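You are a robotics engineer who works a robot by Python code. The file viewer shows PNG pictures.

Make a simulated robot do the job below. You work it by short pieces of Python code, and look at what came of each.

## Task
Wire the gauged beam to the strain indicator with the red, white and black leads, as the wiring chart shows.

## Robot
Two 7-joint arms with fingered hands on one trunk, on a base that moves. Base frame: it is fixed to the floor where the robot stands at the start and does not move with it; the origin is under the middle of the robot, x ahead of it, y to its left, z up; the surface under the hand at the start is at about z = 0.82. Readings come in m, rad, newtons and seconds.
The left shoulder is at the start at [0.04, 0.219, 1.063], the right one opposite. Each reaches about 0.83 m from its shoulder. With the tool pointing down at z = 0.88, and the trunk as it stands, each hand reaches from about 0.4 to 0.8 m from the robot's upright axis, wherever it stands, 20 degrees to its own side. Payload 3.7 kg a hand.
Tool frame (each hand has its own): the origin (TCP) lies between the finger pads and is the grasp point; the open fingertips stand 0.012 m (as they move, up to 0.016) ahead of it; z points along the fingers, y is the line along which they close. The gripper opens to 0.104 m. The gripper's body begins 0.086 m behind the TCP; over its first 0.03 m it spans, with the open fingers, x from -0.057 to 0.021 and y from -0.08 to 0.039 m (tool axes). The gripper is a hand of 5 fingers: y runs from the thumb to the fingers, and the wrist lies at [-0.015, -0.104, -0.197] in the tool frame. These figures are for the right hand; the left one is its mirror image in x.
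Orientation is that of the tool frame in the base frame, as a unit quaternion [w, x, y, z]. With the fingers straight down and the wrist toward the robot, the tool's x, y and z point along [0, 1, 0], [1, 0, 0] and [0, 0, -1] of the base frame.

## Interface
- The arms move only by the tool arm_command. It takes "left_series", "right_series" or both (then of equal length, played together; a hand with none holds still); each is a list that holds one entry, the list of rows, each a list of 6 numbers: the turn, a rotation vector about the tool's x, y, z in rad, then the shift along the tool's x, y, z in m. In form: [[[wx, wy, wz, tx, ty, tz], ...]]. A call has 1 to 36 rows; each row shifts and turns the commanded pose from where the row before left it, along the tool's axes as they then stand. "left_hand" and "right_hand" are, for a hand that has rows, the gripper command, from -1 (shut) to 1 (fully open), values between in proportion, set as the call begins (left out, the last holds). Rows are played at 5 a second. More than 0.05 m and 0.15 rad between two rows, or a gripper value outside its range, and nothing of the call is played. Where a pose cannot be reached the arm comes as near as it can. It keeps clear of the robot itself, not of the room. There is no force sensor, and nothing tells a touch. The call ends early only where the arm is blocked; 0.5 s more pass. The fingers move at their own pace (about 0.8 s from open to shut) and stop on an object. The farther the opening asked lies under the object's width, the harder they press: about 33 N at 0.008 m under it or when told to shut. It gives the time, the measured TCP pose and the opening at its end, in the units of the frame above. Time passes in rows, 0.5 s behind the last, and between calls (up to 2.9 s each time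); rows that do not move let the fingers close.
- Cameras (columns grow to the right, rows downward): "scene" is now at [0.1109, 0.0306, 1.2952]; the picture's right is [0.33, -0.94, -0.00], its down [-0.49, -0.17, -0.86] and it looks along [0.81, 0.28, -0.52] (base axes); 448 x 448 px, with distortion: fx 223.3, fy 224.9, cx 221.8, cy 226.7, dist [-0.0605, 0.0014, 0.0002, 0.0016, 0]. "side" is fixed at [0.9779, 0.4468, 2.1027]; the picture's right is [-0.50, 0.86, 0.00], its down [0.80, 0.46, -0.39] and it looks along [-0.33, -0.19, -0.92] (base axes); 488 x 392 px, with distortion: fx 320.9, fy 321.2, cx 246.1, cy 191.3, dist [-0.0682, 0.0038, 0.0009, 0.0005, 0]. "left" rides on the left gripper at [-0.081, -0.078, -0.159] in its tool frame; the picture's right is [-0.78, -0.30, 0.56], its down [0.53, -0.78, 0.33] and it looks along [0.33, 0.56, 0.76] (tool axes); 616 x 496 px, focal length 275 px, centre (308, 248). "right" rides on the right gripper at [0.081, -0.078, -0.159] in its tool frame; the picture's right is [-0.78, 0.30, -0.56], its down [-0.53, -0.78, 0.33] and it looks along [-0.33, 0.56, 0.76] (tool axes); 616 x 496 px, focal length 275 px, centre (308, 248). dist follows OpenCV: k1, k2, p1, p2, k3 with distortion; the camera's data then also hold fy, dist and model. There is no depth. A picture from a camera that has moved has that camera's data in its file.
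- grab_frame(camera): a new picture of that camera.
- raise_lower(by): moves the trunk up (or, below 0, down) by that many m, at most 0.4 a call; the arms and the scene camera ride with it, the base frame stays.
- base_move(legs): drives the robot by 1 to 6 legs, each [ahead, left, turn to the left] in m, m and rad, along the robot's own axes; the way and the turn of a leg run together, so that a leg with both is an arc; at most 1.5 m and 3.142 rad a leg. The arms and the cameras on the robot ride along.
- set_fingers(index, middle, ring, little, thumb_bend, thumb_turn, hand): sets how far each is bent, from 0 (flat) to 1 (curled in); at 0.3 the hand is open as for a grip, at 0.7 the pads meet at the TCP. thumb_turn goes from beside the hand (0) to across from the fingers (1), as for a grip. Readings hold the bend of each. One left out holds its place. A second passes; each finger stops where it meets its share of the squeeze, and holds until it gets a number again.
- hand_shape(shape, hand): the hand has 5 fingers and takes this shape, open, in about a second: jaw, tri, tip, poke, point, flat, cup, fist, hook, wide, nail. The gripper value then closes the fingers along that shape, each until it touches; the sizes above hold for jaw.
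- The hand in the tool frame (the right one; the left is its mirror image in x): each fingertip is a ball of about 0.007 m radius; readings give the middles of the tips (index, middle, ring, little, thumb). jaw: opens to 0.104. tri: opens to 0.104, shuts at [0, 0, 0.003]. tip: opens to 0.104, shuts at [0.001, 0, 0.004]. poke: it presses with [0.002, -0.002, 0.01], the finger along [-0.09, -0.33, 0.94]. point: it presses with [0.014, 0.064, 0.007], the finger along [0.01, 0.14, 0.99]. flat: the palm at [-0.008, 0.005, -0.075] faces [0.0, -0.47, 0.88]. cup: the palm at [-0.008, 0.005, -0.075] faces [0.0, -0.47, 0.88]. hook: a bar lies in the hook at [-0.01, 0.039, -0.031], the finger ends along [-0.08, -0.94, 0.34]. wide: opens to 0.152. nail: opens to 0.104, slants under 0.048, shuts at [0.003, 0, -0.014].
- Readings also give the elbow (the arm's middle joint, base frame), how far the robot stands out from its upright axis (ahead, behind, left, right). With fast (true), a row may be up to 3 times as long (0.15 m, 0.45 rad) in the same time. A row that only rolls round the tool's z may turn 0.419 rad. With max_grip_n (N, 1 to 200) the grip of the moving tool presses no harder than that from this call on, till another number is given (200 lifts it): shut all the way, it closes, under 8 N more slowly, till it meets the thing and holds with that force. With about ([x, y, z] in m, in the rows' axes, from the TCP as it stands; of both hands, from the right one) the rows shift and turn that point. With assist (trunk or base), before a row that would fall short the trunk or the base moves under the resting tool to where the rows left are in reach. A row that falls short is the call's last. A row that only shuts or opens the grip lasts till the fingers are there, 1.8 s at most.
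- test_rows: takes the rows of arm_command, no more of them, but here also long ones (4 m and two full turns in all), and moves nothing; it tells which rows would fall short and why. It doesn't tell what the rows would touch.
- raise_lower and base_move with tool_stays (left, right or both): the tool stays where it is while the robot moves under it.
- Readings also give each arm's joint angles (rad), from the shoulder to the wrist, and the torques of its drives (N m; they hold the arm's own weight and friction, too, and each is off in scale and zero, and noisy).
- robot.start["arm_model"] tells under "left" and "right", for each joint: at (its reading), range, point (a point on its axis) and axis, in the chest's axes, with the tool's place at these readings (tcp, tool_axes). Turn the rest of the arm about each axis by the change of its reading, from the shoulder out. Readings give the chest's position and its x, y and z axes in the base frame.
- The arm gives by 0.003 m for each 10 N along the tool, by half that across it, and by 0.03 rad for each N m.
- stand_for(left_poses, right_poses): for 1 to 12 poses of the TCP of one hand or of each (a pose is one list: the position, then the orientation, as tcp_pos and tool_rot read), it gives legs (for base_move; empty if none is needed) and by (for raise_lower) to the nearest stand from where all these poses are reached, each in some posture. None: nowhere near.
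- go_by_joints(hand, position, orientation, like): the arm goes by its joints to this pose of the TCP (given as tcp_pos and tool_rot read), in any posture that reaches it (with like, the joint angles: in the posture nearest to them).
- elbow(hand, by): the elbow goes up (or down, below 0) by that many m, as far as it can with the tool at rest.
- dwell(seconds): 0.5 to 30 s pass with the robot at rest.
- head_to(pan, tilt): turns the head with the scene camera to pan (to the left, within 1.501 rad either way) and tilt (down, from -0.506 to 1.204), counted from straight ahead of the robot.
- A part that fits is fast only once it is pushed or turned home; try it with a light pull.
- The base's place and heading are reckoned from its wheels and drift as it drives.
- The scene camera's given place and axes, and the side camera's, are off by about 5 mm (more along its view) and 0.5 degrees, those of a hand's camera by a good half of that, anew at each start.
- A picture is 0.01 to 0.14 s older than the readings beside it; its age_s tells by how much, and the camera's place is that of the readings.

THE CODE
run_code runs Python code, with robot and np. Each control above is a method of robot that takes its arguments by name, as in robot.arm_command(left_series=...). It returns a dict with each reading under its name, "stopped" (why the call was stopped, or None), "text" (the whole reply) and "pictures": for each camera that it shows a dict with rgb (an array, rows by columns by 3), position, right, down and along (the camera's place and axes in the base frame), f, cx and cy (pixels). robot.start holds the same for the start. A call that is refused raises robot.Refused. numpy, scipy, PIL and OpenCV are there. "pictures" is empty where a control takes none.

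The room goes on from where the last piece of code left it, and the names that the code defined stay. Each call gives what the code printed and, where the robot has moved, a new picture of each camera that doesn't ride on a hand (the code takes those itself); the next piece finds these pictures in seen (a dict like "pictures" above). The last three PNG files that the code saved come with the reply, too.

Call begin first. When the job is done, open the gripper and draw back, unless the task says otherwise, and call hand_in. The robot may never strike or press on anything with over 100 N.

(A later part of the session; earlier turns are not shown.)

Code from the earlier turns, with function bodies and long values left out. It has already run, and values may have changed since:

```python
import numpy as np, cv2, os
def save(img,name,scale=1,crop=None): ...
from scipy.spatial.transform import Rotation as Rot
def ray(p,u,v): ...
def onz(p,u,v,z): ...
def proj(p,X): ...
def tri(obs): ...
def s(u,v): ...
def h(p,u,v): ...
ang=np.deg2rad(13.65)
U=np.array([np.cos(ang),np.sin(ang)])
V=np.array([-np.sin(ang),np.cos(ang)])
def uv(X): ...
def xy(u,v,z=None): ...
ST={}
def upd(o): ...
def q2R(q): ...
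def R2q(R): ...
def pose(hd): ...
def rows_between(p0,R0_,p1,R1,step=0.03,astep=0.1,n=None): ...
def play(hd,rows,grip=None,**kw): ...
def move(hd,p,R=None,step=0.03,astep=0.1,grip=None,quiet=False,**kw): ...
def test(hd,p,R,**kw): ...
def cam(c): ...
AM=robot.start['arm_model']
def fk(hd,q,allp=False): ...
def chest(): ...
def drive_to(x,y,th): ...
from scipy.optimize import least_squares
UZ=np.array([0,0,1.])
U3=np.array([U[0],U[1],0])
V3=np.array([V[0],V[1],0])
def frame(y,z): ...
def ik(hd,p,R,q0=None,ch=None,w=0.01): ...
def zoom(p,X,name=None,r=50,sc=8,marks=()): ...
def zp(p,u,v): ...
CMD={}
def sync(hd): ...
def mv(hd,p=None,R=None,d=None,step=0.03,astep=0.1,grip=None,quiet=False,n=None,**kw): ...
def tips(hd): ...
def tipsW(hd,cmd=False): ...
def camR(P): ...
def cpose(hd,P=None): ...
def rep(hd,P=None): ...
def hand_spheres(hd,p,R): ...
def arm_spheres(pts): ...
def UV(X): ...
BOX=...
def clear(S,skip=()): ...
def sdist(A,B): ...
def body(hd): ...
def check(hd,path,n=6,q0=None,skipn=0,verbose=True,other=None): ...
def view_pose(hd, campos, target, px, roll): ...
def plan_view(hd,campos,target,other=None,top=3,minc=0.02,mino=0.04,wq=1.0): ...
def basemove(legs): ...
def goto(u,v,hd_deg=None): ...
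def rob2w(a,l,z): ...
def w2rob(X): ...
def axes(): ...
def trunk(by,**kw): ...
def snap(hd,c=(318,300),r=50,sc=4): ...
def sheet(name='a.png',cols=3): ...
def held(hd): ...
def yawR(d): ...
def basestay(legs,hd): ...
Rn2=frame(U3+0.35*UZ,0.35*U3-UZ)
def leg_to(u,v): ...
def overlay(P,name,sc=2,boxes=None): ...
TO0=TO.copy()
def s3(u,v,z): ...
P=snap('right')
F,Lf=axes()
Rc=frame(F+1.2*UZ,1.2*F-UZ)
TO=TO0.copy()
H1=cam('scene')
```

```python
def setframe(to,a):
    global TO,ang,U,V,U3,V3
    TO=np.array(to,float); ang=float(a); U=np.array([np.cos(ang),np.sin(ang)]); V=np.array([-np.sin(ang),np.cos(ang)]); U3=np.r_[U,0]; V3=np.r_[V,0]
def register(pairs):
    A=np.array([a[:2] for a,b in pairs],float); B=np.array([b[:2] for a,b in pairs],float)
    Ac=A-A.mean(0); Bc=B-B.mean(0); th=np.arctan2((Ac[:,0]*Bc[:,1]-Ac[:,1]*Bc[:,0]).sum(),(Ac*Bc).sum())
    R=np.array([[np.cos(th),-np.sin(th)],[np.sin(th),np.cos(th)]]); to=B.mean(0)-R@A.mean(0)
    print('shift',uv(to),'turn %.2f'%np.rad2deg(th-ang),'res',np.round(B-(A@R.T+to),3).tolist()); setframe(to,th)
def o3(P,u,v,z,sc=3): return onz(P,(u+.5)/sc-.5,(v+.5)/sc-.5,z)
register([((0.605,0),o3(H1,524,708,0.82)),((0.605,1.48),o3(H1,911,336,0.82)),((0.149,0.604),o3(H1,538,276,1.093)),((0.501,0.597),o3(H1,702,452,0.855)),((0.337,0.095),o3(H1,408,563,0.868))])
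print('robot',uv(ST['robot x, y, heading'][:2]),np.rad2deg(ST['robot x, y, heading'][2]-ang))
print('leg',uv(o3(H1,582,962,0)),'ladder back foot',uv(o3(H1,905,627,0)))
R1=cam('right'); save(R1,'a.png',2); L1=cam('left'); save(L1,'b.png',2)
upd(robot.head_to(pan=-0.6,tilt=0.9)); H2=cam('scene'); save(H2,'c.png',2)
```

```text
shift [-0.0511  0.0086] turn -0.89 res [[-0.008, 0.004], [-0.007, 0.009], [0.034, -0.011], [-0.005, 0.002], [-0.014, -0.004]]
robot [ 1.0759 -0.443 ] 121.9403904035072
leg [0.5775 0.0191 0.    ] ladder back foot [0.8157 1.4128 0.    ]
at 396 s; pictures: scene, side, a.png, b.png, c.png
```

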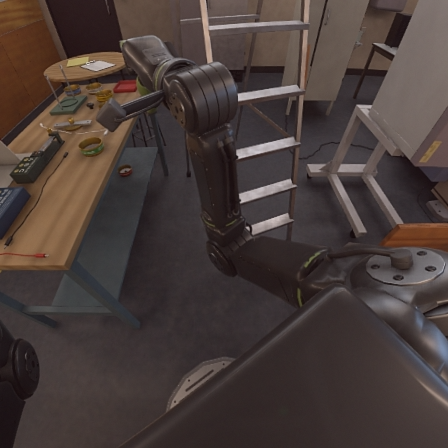

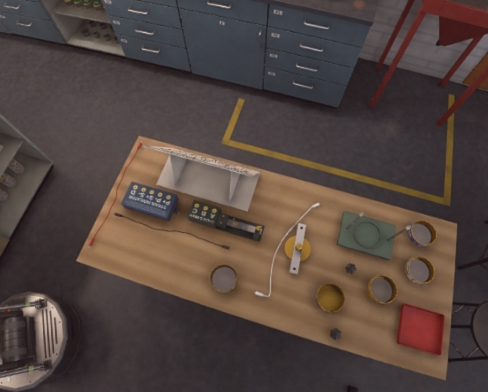

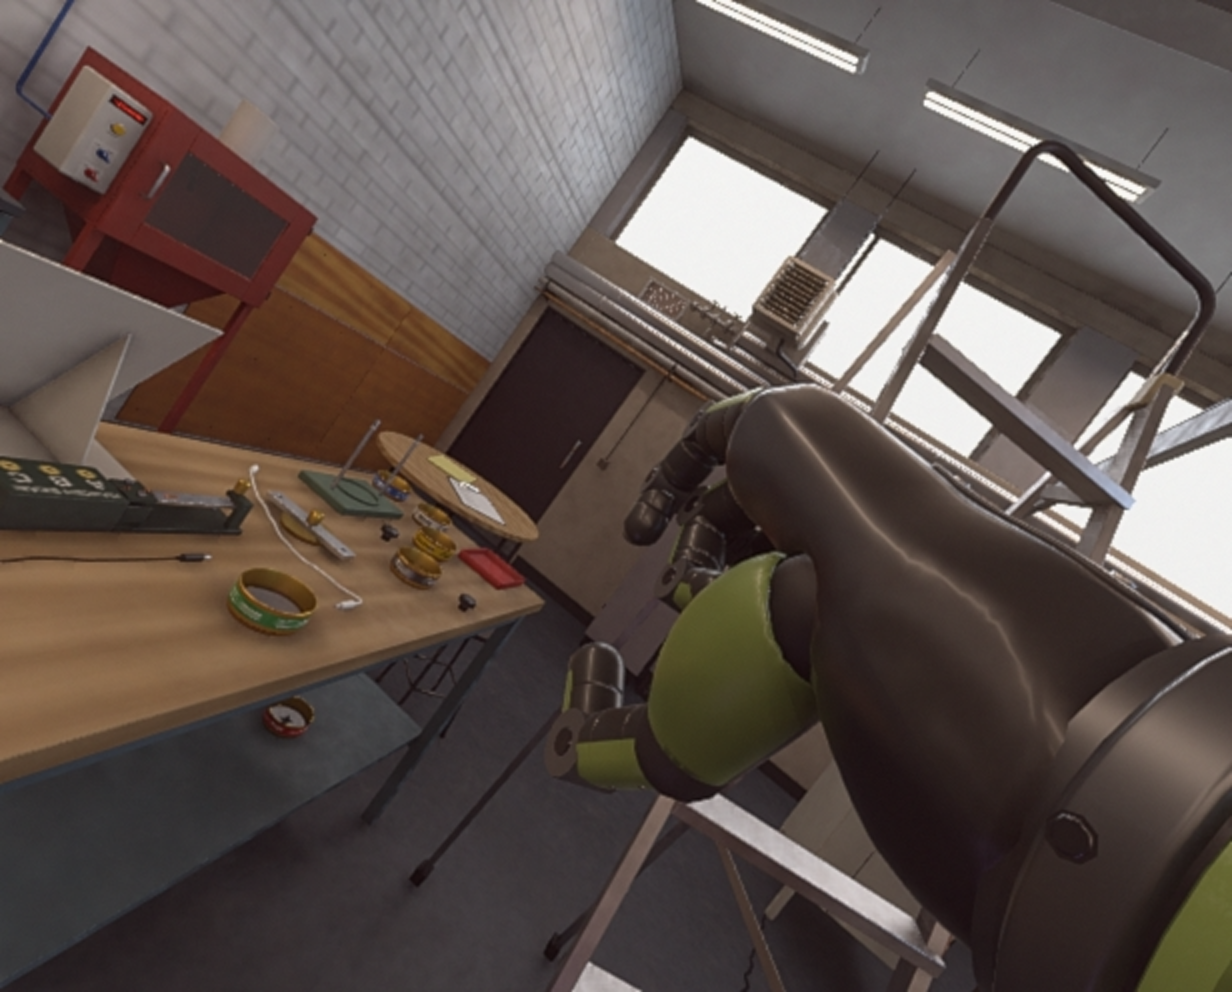

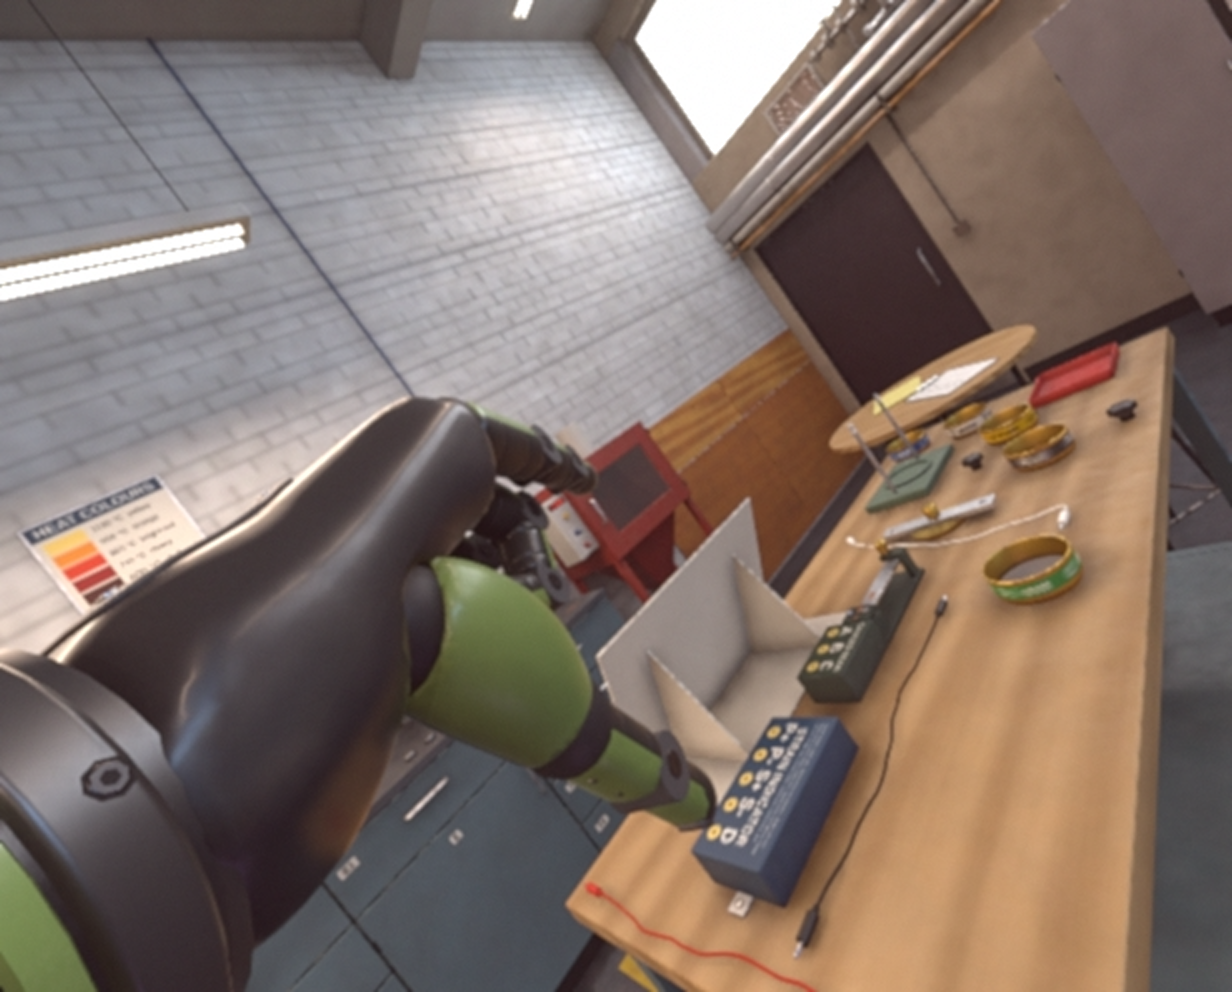

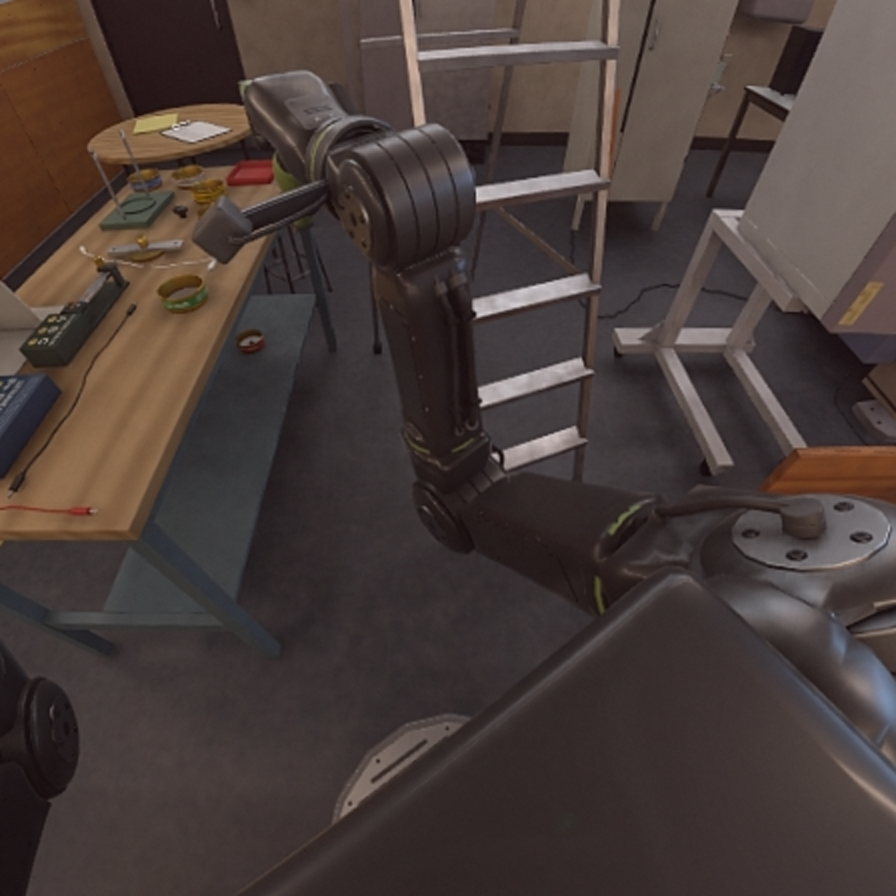

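```python
goto(1.0,-0.40,150)
upd(robot.head_to(pan=-1.1,tilt=0.95)); H2=cam('scene'); save(H2,'a.png',2.5)
print(np.round(proj(H2,xy(1.21,0.44,0))*2.5))
```

```text
base uv [ 1.0762 -0.4445] heading vs table 150.7 stands [0.6, 0.319, 0.29, 0.275]
base uv [ 1.0006 -0.3955] heading vs table 150.2 stands [0.6, 0.318, 0.29, 0.275]
[621. 634.]
at 403 s; pictures: scene, side, a.png
```

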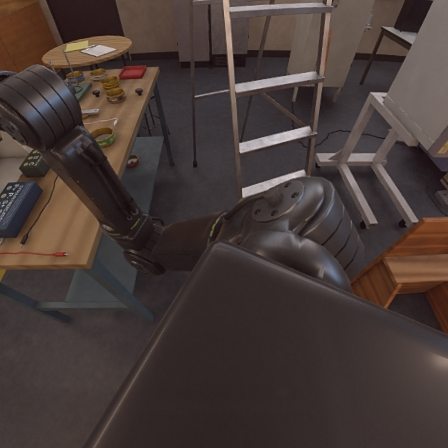

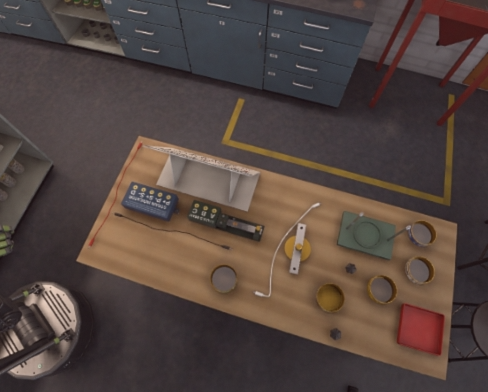

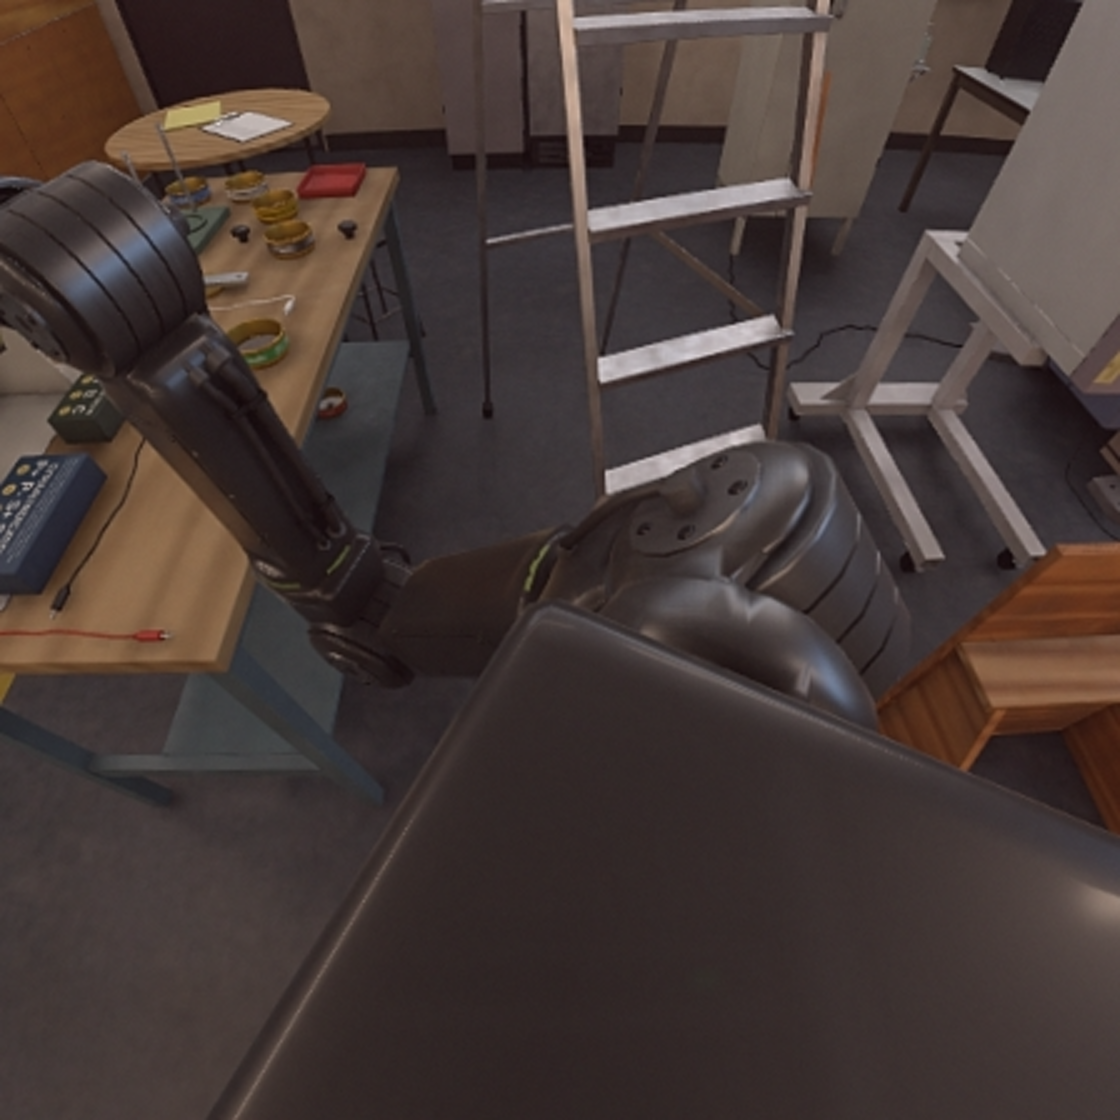

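```python
sync('left'); sync('right')
G=plan_view('right',xy(0.72,-0.05,1.3),xy(1.21,0.44,0.1),minc=0.1)
p,R=G[0][1:3]; print(test('right',p,R))
mv('right',p,R); R1=cam('right'); save(R1,'a.png',2); print(np.round(proj(R1,xy(1.21,0.44,0))*2))
```

```text
view: tcp uv [0.727  0.0918 1.1666] px (0.6, 0.4) margin 0.24 (0.35, 'table', 0) other 0.166 turn 1.24 [ 1.99  0.86 -1.55  1.73  1.41 -1.77  0.43]
view: tcp uv [0.7093 0.0784 1.154 ] px (0.6, 0.4) margin 0.27 (0.3314, 'table', 0) other 0.168 turn 1.36 [ 1.92  0.81 -1.5   1.64  1.5  -1.74  0.19]
view: tcp uv [0.6963 0.0604 1.1414] px (0.6, 0.4) margin 0.27 (0.315, 'table', 0) other 0.170 turn 1.52 [ 1.87  0.74 -1.48  1.55  1.6  -1.73 -0.03]
every row is in reach
right fingertips at the last pose, as now bent (base frame): [[1.141, -0.164, 1.17], [1.159, -0.17, 1.212], [1.158, -0.158, 1.227], [1.157, -0.15, 1.237], [1.19, -0.17, 1.186]]
right cmd [ 1.1704 -0.1613  1.1666] err mm [-2.7  1.7 -0. ] deg [-0.1 -0.3  0.1] w 0.0361
[276. 694.]
at 408 s; pictures: scene, side, a.png
```

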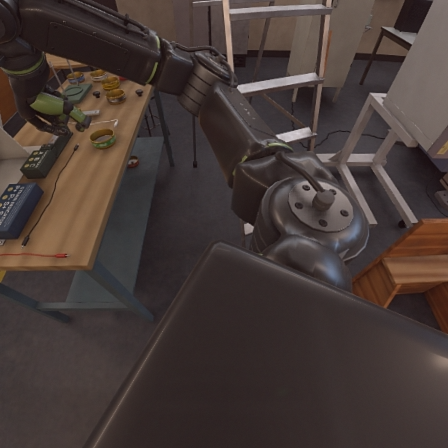

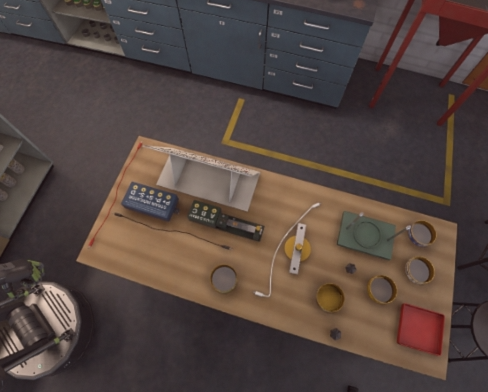

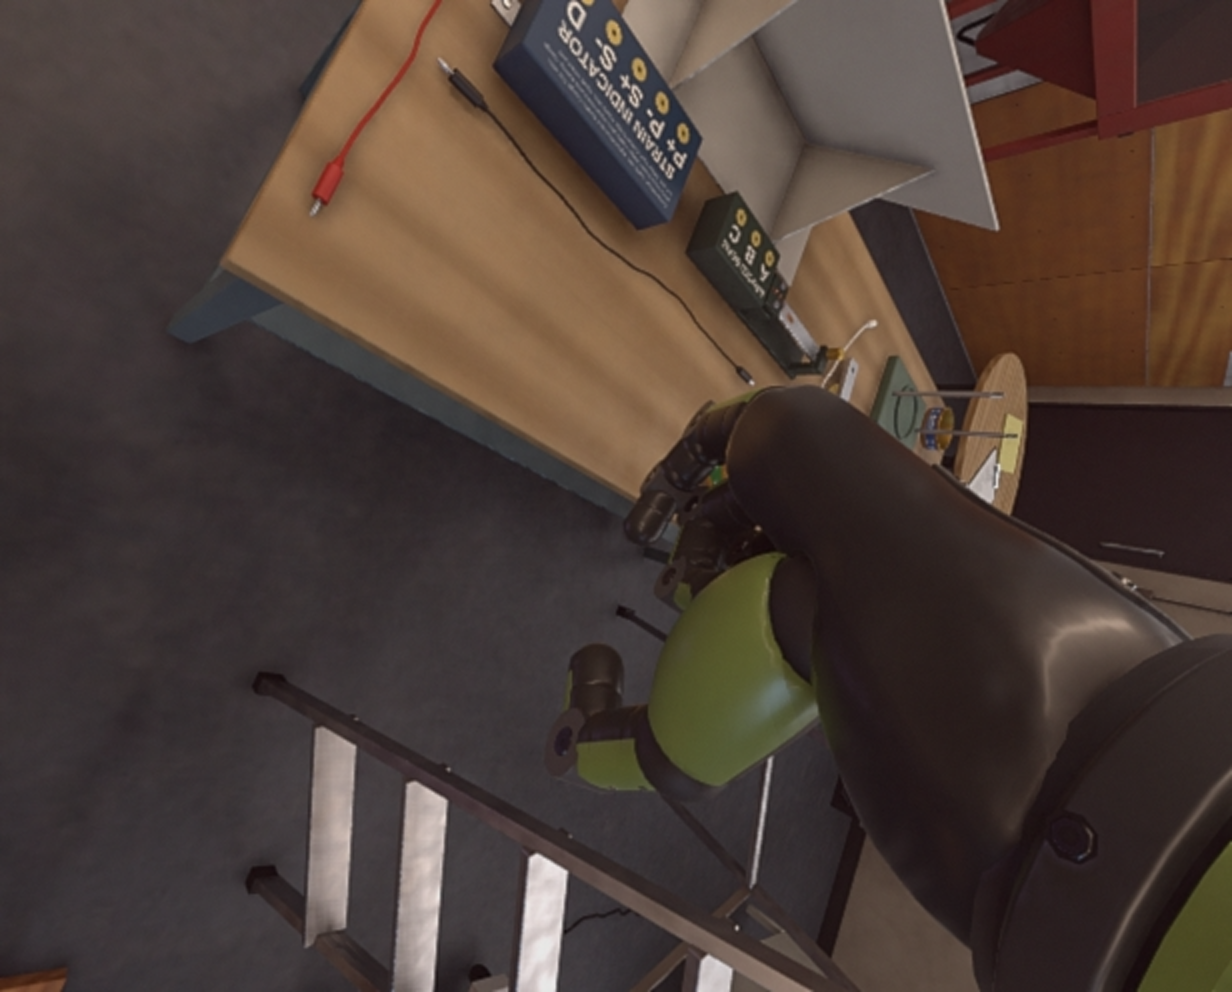

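```python
print('foot',uv(o3(R1,252,686,0,2)),uv(o3(R1,266,673,0,2)),'table corner',uv(o3(R1,222,262,0.82,2)),'leg',uv(o3(R1,168,330,0,2)),uv(o3(R1,190,343,0,2)))
print('shelf edge',uv(o3(R1,255,322,0.2,2)),uv(o3(R1,620,500,0.2,2)))
F,Lf=axes(); Rc=frame(F+1.2*UZ,1.2*F-UZ)
mv('right',rob2w(0.55,-0.17,1.24),Rc)
o=upd(robot.elbow(hand='right',by=-0.3)); print(w2rob(ST['right_elbow']),ST['stands out'],ST['right_joint angles'])
goto(0.98,-0.3,180); goto(0.95,0.0,180); goto(0.92,0.17,180)
upd(robot.head_to(pan=0.0,tilt=0.8)); H1=cam('scene'); overlay(H1,'a.png',3)
```

```text
foot [1.1959 0.386  0.    ] [ 1.1657  0.4012 -0.    ] table corner [ 0.61   -0.0187  0.82  ] leg [0.5829 0.0053 0.    ] [0.5879 0.0408 0.    ]
shelf edge [0.5319 0.0894 0.2   ] [0.5118 1.0167 0.2   ]
right cmd [ 1.0688 -0.2529  1.24  ] err mm [ 0.9 -0.2 -0.3] deg [0.4 0.4 0.2] w 0.0361
[ 0.2807 -0.2037  0.9953] [0.6, 0.313, 0.292, 0.274] [0.799, -0.031, -0.106, 2.244, -0.093, -1.522, 0.058]
base uv [ 0.9968 -0.3959] heading vs table -179.5 stands [0.6, 0.313, 0.291, 0.275]
base uv [ 0.9812 -0.3066] heading vs table -179.6 stands [0.6, 0.313, 0.289, 0.277]
base uv [ 0.9812 -0.3066] heading vs table -180.0 stands [0.6, 0.313, 0.291, 0.275]
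base uv [ 0.9512 -0.0009] heading vs table 179.8 stands [0.6, 0.313, 0.29, 0.275]
base uv [0.9263 0.1687] heading vs table 180.0 stands [0.6, 0.313, 0.29, 0.276]
at 426 s; pictures: scene, side, a.png
```

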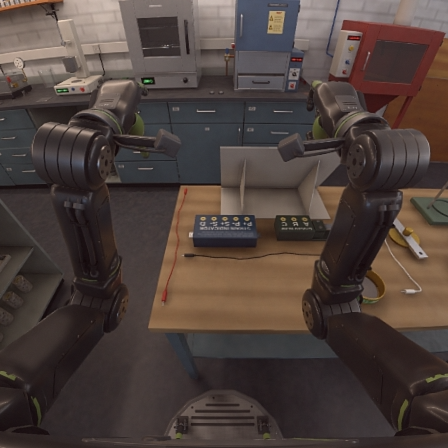

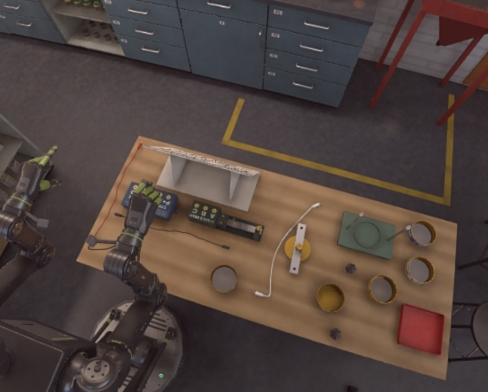

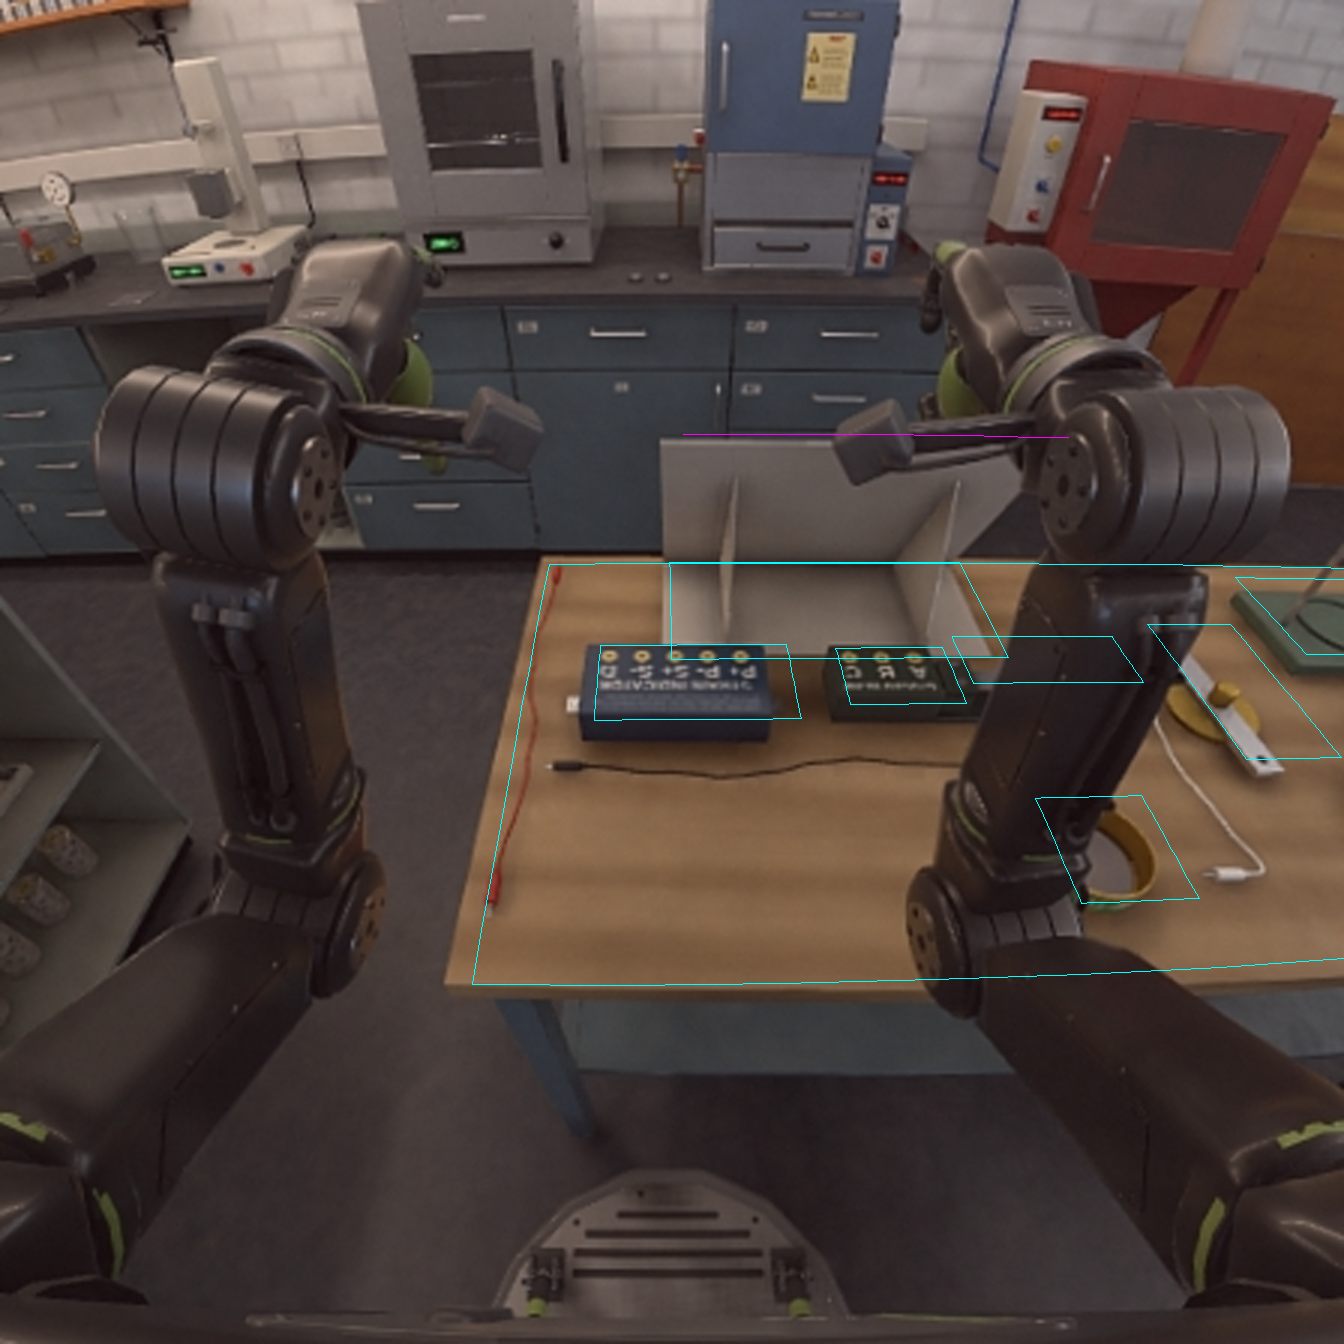

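```python
register([((0.605,0),o3(H1,446,985,0.82)),((0.0,0),o3(H1,541,557,0.82)),((0.252,0.123),o3(H1,609,656,0.868)),((0.256,0.478),o3(H1,915,658,0.868)),((0.254,0.275),o3(H1,741,657,0.868))])
print('robot',uv(ST['robot x, y, heading'][:2]))
for n,a in dict(i1=(586,645,0.868),i2=(762,645,0.868),i3=(771,718,0.868),i4=(581,719,0.868),b1=(828,647,0.868),b2=(838,700,0.868),b3=(937,700,0.868),ctop=(661,438,1.093),g1=(737,476,1.03),g2=(960,481,1.03),cb=(664,655,0.82),blackL=(567,767,0.825),redN=(495,889,0.825),redF=(557,575,0.825),white=(1232,875,0.825)).items(): print(n,uv(o3(H1,*a)))
sync('left'); sync('right')
FW=-U3; LW=-V3
Rdn=frame(FW,-UZ)
HOME=dict(left=(xy(0.44,-0.02,1.02),frame(FW+0.3*UZ,0.3*FW-UZ)),right=(xy(0.44,0.42,1.02),frame(FW+0.3*UZ,0.3*FW-UZ)))
for hd in ['left','right']:
    check(hd,[HOME[hd]]); mv(hd,*HOME[hd]); print(ST[hd+'_joint angles'],uv(ST[hd+'_elbow']))
L1=cam('left'); R1=cam('right'); save(L1,'a.png',2); save(R1,'b.png',2)
```

```text
shift [-0.0083 -0.012 ] turn -0.79 res [[0.009, 0.0], [-0.01, -0.004], [0.002, -0.001], [-0.002, 0.004], [0.0, 0.001]]
robot [0.9321 0.1936]
i1 [0.2348 0.0924 0.868 ]
i2 [0.2338 0.303  0.868 ]
i3 [0.3484 0.3018 0.868 ]
i4 [0.3508 0.0973 0.868 ]
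b1 [0.2368 0.3817 0.868 ]
b2 [0.322  0.3789 0.868 ]
b3 [0.3216 0.49   0.868 ]
ctop [0.1641 0.1826 1.093 ]
g1 [0.1278 0.2684 1.03  ]
g2 [0.1332 0.5234 1.03  ]
cb [0.2014 0.1854 0.82  ]
blackL [0.3824 0.0808 0.825 ]
redN [0.5258 0.0271 0.825 ]
redF [0.041  0.0292 0.825 ]
white [0.5161 0.7517 0.825 ]
  leg: clear (0.1861, 'table', 1) other 0.104 ikerr 0.0000 margin 0.21 q [ 1.26  1.06 -1.31  2.27  0.57 -1.31  1.26]
left cmd [ 0.9108 -0.3533  1.02  ] err mm [-0.7  1.9 -0.7] deg [ 0.3  0.2 -0. ] w 0.0976
[0.438, 0.29, -0.152, 2.281, 0.185, -1.724, 0.305] [ 0.7456 -0.1165  0.9381]
  leg: clear (0.1254, 'sieve', 21) other 0.186 ikerr 0.0000 margin 0.20 q [ 1.17  1.13 -1.22  2.28  0.58 -1.27  1.21]
right cmd [0.8196 0.0771 1.02  ] err mm [0.3 3.5 0.2] deg [-0.2 -0.   0. ] w 0.0361
[0.421, 0.328, -0.07, 2.285, 0.25, -1.723, 0.272] [0.7479 0.5114 0.9397]
at 433 s; pictures: scene, side, a.png, b.png
```

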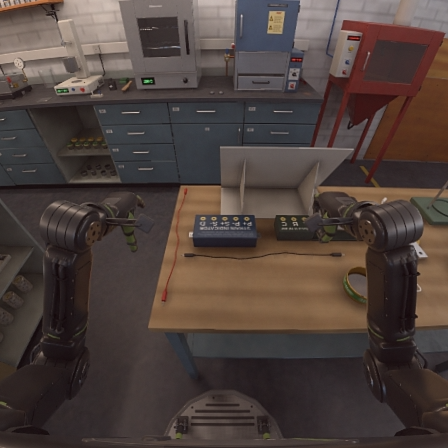

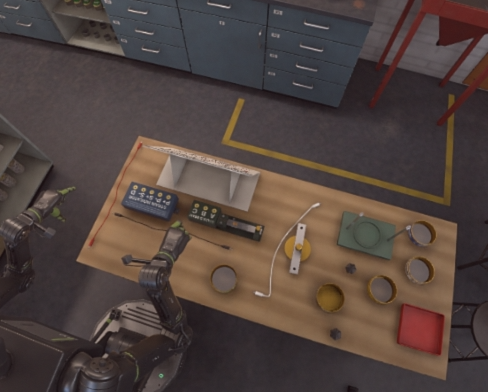

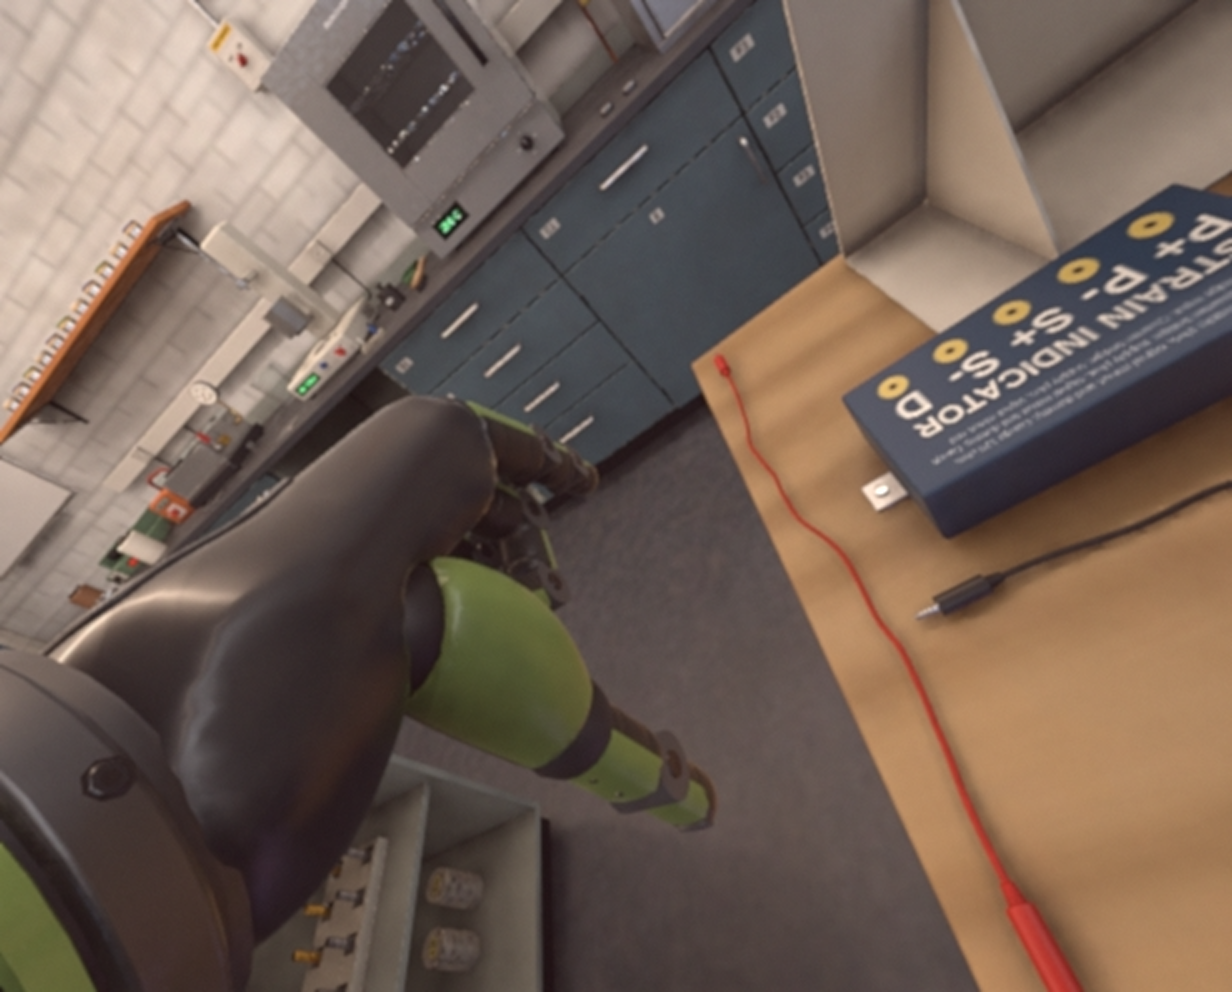

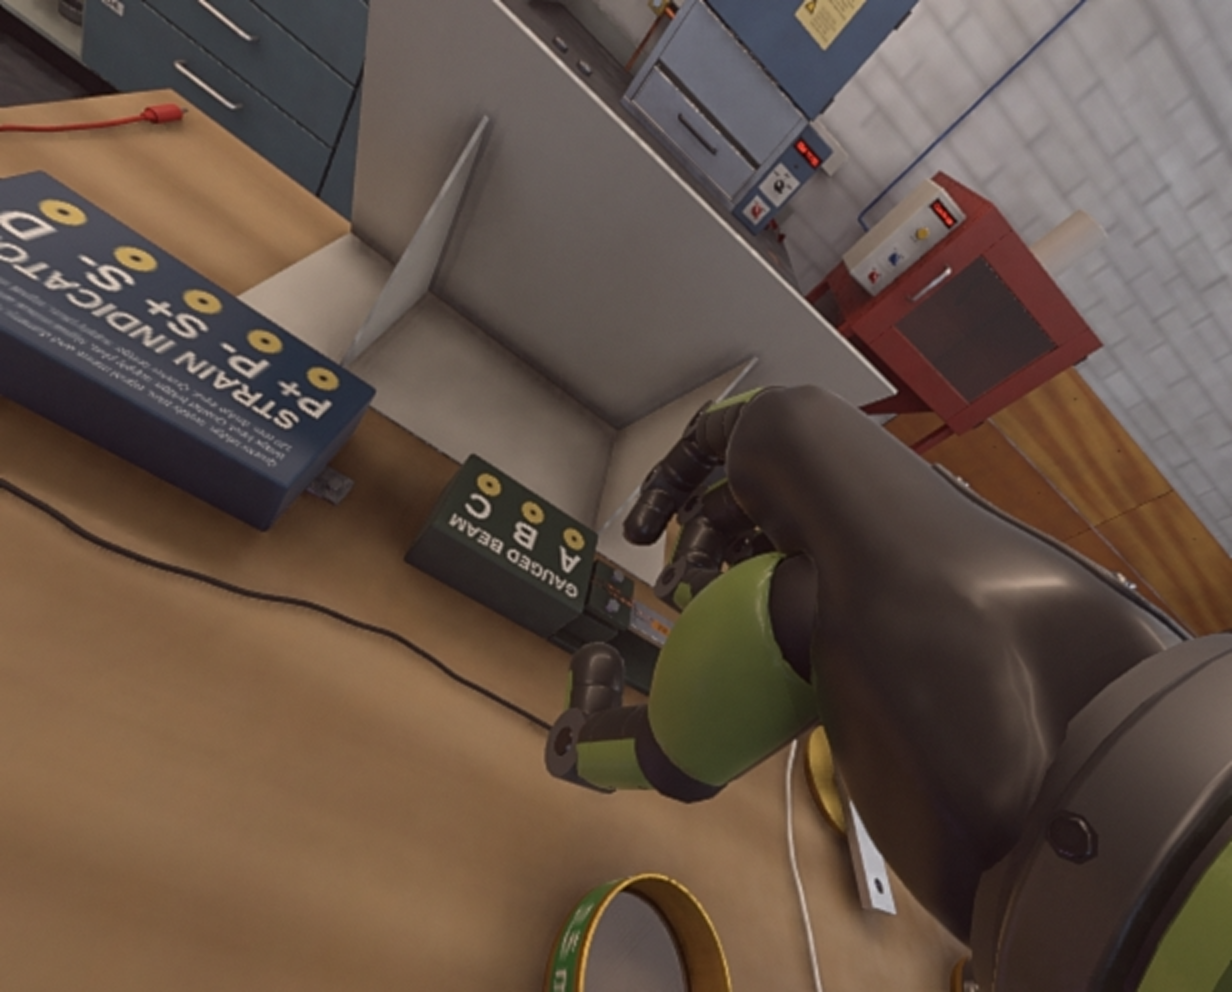

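```python
from scipy import ndimage as ndi
BOX.update(ind=([0.23,0.09,0.82],[0.353,0.306,0.868]),beam=([0.233,0.376,0.82],[0.325,0.495,0.868]),beam2=([0.245,0.495,0.82],[0.32,0.695,0.895]))
for k in['ch1','ch2','ch3','ch4']: BOX.pop(k)
BOX.update(ch0=([0,0.18,0.82],[0.203,0.61,0.825]),ch1=([0,0.18,0.82],[0.06,0.61,0.92]),ch2=([0.045,0.18,0.92],[0.11,0.61,1.0]),ch3=([0.09,0.18,1.0],[0.14,0.61,1.05]),ch4=([0.12,0.18,1.05],[0.168,0.61,1.10]),
   gl1=([0,0.26,0.82],[0.2,0.275,0.88]),gl2=([0,0.26,0.88],[0.18,0.275,0.95]),gl3=([0,0.26,0.95],[0.157,0.275,1.03]),gr1=([0,0.515,0.82],[0.2,0.53,0.88]),gr2=([0,0.515,0.88],[0.18,0.53,0.95]),gr3=([0,0.515,0.95],[0.157,0.53,1.03]),
   ladder=([1.02,0.6,0.7],[1.6,1.4,2.0]))
SOCK={n:xy(0.254,v,0.868) for n,v in zip(['D','S-','S+','P-','P+','C','B','A'],[0.122,0.161,0.199,0.237,0.276,0.404,0.442,0.481])}
def detect(P,X,rr=0.009):
    z=(X-P['position'])@P['along']
    if z<0.04: return None
    c=proj(P,X); r_=int(rr/z*P['f']*2.2)+4; u,v=np.round(c).astype(int); Hh,Ww=P['rgb'].shape[:2]
    if u<r_*.6 or v<r_*.6 or u>Ww-r_*.6 or v>Hh-r_*.6: return None
    x0=max(0,u-r_);y0=max(0,v-r_); k=4
    im=cv2.resize(P['rgb'][y0:v+r_,x0:u+r_].astype(np.float32),None,fx=k,fy=k,interpolation=cv2.INTER_CUBIC)
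    lum=im.mean(2); yel=(im[...,0]+im[...,1])/2-im[...,2]
    hi=np.percentile(lum[yel>np.percentile(yel,93)],50); lo=np.percentile(lum,25)
    m=(lum>(hi+lo)/2)&(yel>0.15*lum); lab,n=ndi.label(ndi.binary_fill_holes(m))
    th=np.linspace(0,6.283,40); E=np.array([proj(P,X+rr*np.array([np.cos(t),np.sin(t),0])) for t in th]); Aexp=cv2.contourArea(E.astype(np.float32))
    best=None
    for i in range(1,n+1):
        mm=lab==i; A=mm.sum()/k/k
        if not 0.6<A/Aexp<1.4 or mm[0].any() or mm[-1].any() or mm[:,0].any() or mm[:,-1].any(): continue
        cy,cx=ndi.center_of_mass(mm); p=np.array([x0+(cx+.5)/k-.5,y0+(cy+.5)/k-.5])
        cnt=max(cv2.findContours(mm.astype(np.uint8),cv2.RETR_EXTERNAL,cv2.CHAIN_APPROX_NONE)[0],key=len); el=cv2.fitEllipse(cnt)
        if abs(np.pi*el[1][0]*el[1][1]/4/mm.sum()-1)>0.12: continue
        p=p-((E.max(0)+E.min(0))/2-c)
        if best is None or np.linalg.norm(p-c)<np.linalg.norm(best[0]-c): best=(p,A/Aexp)
    return best
for P in (L1,R1):
    for n,X in SOCK.items():
        d=detect(P,X); print(n,None if d is None else (np.round(d[0]-proj(P,X),1),round(d[1],2)),end='; ')
    print()
for hd in ['left','right']:
    o=upd(robot.elbow(hand=hd,by=0.15)); print(ST[hd+'_joint angles'],uv(ST[hd+'_elbow']),clear(body(hd))); rep(hd)
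```

```text
D (array([4.3, 1.6]), np.float64(1.18)); S- (array([4.7, 1.7]), np.float64(1.18)); S+ (array([5.9, 1.2]), np.float64(1.18)); P- (array([7.3, 0.6]), np.float64(1.18)); P+ None; C None; B None; A None; 
D None; S- None; S+ (array([-9.5, -0.3]), np.float64(1.16)); P- (array([-8.1,  0.6]), np.float64(1.18)); P+ (array([-7.6,  1. ]), np.float64(1.17)); C (array([-5.4,  2.4]), np.float64(1.19)); B (array([-4.5,  3. ]), np.float64(1.18)); A (array([-4.2,  3.2]), np.float64(1.18)); 
[0.862, 0.937, -0.841, 2.279, 0.501, -1.456, 1.044] [ 0.7304 -0.2729  1.0853] (0.1861, 'table', 1)
   cam-derived err [-2.5  4.2 -0.5] [0.07 0.19 0.02] tips [[0.6, 58.4, 1.9], [0.7, -60.1, 2.6]] bend [0.31, 0.93, 0.95, 0.96, 0.3, 0.97] tq [9.32, 4.34, 6.3, 1.6]
[0.771, 1.004, -0.721, 2.286, 0.546, -1.414, 0.988] [0.7464 0.6706 1.0831] (0.1466, 'ladder', 18)
   cam-derived err [0.8 2.1 0.5] [-0.19 -0.14 -0.03] tips [[1.9, 25.9, -12.7], [2.4, -26.1, -14.0]] bend [0.66, 0.93, 0.95, 0.96, 0.46, 1.0] tq [10.85, 2.97, 4.42, 1.94]
at 438 s; pictures: scene, side
```

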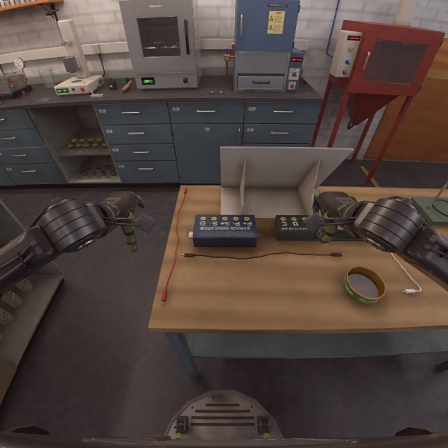

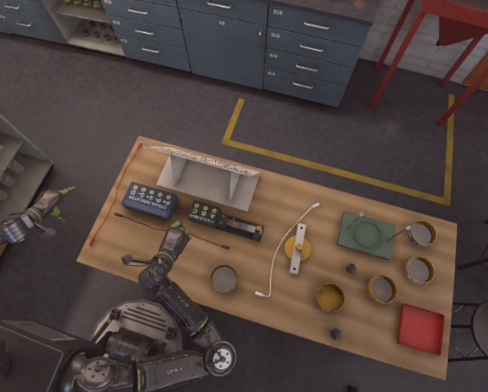

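```python
RR=0.0098
for n in ['S+','P-']:
    X=tri([(P,*detect(P,SOCK[n])[0]) for P in (L1,R1)]); print(n,uv(X[0]),X[1])
d0=X[0]-SOCK['P-']
for n in SOCK: SOCK[n]=SOCK[n]+d0
def ik(hd,p,R,q0=None,ch=None,w=0.01):
    c,C=ch if ch is not None else chest()
    pc=C.T@(np.array(p)-c); Rc=C.T@R
    rng=np.array(AM[hd]['range']); 
    q0=np.array(ST[hd+'_joint angles'] if q0 is None else q0,float); q0=np.clip(q0,rng[:,0]+.02,rng[:,1]-.02)
    mid=rng.mean(1); half=(rng[:,1]-rng[:,0])/2
    def f(q,w):
        pp,RR_=fk(hd,q); return np.r_[(pp-pc)*5,Rot.from_matrix(RR_@Rc.T).as_rotvec(),w*((q-mid)/half)**7,w*(q-q0)]
    s_=least_squares(f,q0,bounds=(rng[:,0]+.01,rng[:,1]-.01),args=(w,),xtol=1e-5,ftol=1e-5)
    e=f(s_.x,w); pts=[c+C@a for a in fk(hd,s_.x,True)[2]]
    return s_.x,np.linalg.norm(e[:3])/5,np.linalg.norm(e[3:6]),pts
def okpath(hd,path,minc=0.015,mino=0.03):
    res=check(hd,path,verbose=False)
    return min(r[0][0] for r in res)>minc and min(r[1] for r in res)>mino and max(r[2] for r in res)<0.002
def safe(hd,p,R,minc=0.015,mino=0.03,step=0.03,quiet=True,astep=0.1):
    p0,R0_=CMD[hd]; p=np.array(p); sg=1 if hd=='right' else -1
    Rm=R0_@Rot.from_rotvec(Rot.from_matrix(R0_.T@R).as_rotvec()/2).as_matrix()
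    cands=[[(p,R)]]+[[((p0+p)/2+d,Rm),(p,R)] for d in (0.05*UZ,0.05*UZ+0.05*U3,0.1*UZ+0.05*U3,0.05*UZ+0.05*U3+0.06*sg*V3)]+[[(p0+d,R0_),(p+d,R),(p,R)] for d in (0.06*UZ,0.08*UZ+0.06*U3,0.08*UZ+0.06*U3+0.08*sg*V3)]
    for path in cands:
        if okpath(hd,path,minc,mino):
            for a,b in path:
                o=mv(hd,a,b,step=step,astep=astep,quiet=quiet)
                if o.get('stopped'): return False
            return True
    print('no safe path'); check(hd,[(p,R)]); return False
CAL=dict(left=[],right=[])
def calshot(hd):
    P=cam(hd); P['tcp']=pose(hd); P['cmd']=CMD[hd]; P['det']={}
    for n,X in SOCK.items():
        d=detect(P,X,RR)
        if d is not None: P['det'][n]=d[0]
    CAL[hd].append(P); print(hd,len(CAL[hd]),list(P['det']),'clear',clear(body(hd)),'elbow',np.round(uv(ST[hd+'_elbow']),2)); return P
calshot('left'); calshot('right')
import time; t0=time.time()
for cu,cv_,cz,tv in [(0.40,0.40,1.05,0.40),(0.36,0.30,1.02,0.36),(0.42,0.48,0.99,0.42),(0.42,0.28,0.98,0.26),(0.34,0.44,1.0,0.42),(0.40,0.36,0.95,0.40)]:
    G=plan_view('right',xy(cu,cv_,cz),xy(0.254,tv,0.865),top=1,minc=0.03,mino=0.06)
    if G and safe('right',G[0][1],G[0][2]): P=calshot('right')
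print(time.time()-t0)
save(P,'a.png',2)
```

```text
S+ [0.2705 0.1974 0.8758] [array([0.2, 0.2]), array([ 0.2, -0.2])]
P- [0.2706 0.2348 0.8757] [array([0.2, 0.3]), array([ 0.2, -0.2])]
left 1 ['D', 'S-', 'S+', 'P-', 'P+'] clear (0.1861, 'table', 1) elbow [ 0.73 -0.28  1.08]
right 1 ['D', 'S-', 'S+', 'P-', 'P+', 'C', 'B', 'A'] clear (0.1466, 'ladder', 18) elbow [0.75 0.67 1.08]
view: tcp uv [0.2626 0.4924 0.9475] px (0.6, 0) margin 1.04 (0.0372, 'beam2', 1) other 0.318 turn 0.26 [ 0.93  0.78 -0.9   1.48  0.49 -0.88  0.48]
right 2 ['C', 'B', 'A'] clear (0.0372, 'beam2', 1) elbow [0.69 0.62 1.07]
view: tcp uv [0.2078 0.3981 0.9483] px (0.6, 0.4) margin 0.87 (0.0408, 'ch4', 9) other 0.275 turn 0.18 [ 0.95  0.47 -0.93  1.3   0.1  -0.86  0.59]
right 3 ['C', 'B'] clear (0.0408, 'ch4', 9) elbow [0.65 0.54 1.05]
view: tcp uv [0.2326 0.5192 0.9545] px (0.8, 0.1) margin 1.24 (0.0363, 'gr2', 0) other 0.318 turn 0.43 [ 0.82  0.88 -0.94  1.28  0.21 -0.02  0.68]
right 4 ['C', 'B', 'A'] clear (0.0363, 'gr2', 0) elbow [0.73 0.65 1.07]
view: tcp uv [0.2294 0.3099 0.9533] px (0.6, 0.4) margin 0.74 (0.0439, 'gl2', 0) other 0.254 turn 0.15 [ 0.6   0.34 -0.58  1.37 -0.12 -0.26  0.54]
right 5 ['S+', 'P-', 'P+'] clear (0.0439, 'gl2', 0) elbow [0.7  0.5  0.96]
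view: tcp uv [0.1929 0.3363 0.9257] px (0.8, 0.1) margin 0.51 (0.033, 'gl2', 4) other 0.318 turn 1.63 [ 1.4   0.3  -1.6   0.55 -0.94  0.83  0.89]
right 6 ['D', 'S-', 'S+', 'P-', 'P+', 'C'] clear (0.033, 'gl2', 4) elbow [0.58 0.48 1.2 ]
view: tcp uv [0.206  0.3504 0.9354] px (0.6, 0.4) margin 0.50 (0.0447, 'gl2', 2) other 0.318 turn 0.72 [ 1.54  0.53 -2.06  1.25 -0.08 -0.3   0.8 ]
right 7 ['P-', 'P+', 'C', 'B'] clear (0.0447, 'gl2', 2) elbow [0.6  0.55 1.2 ]
41.92900466918945
at 468 s; pictures: scene, side, a.png
```

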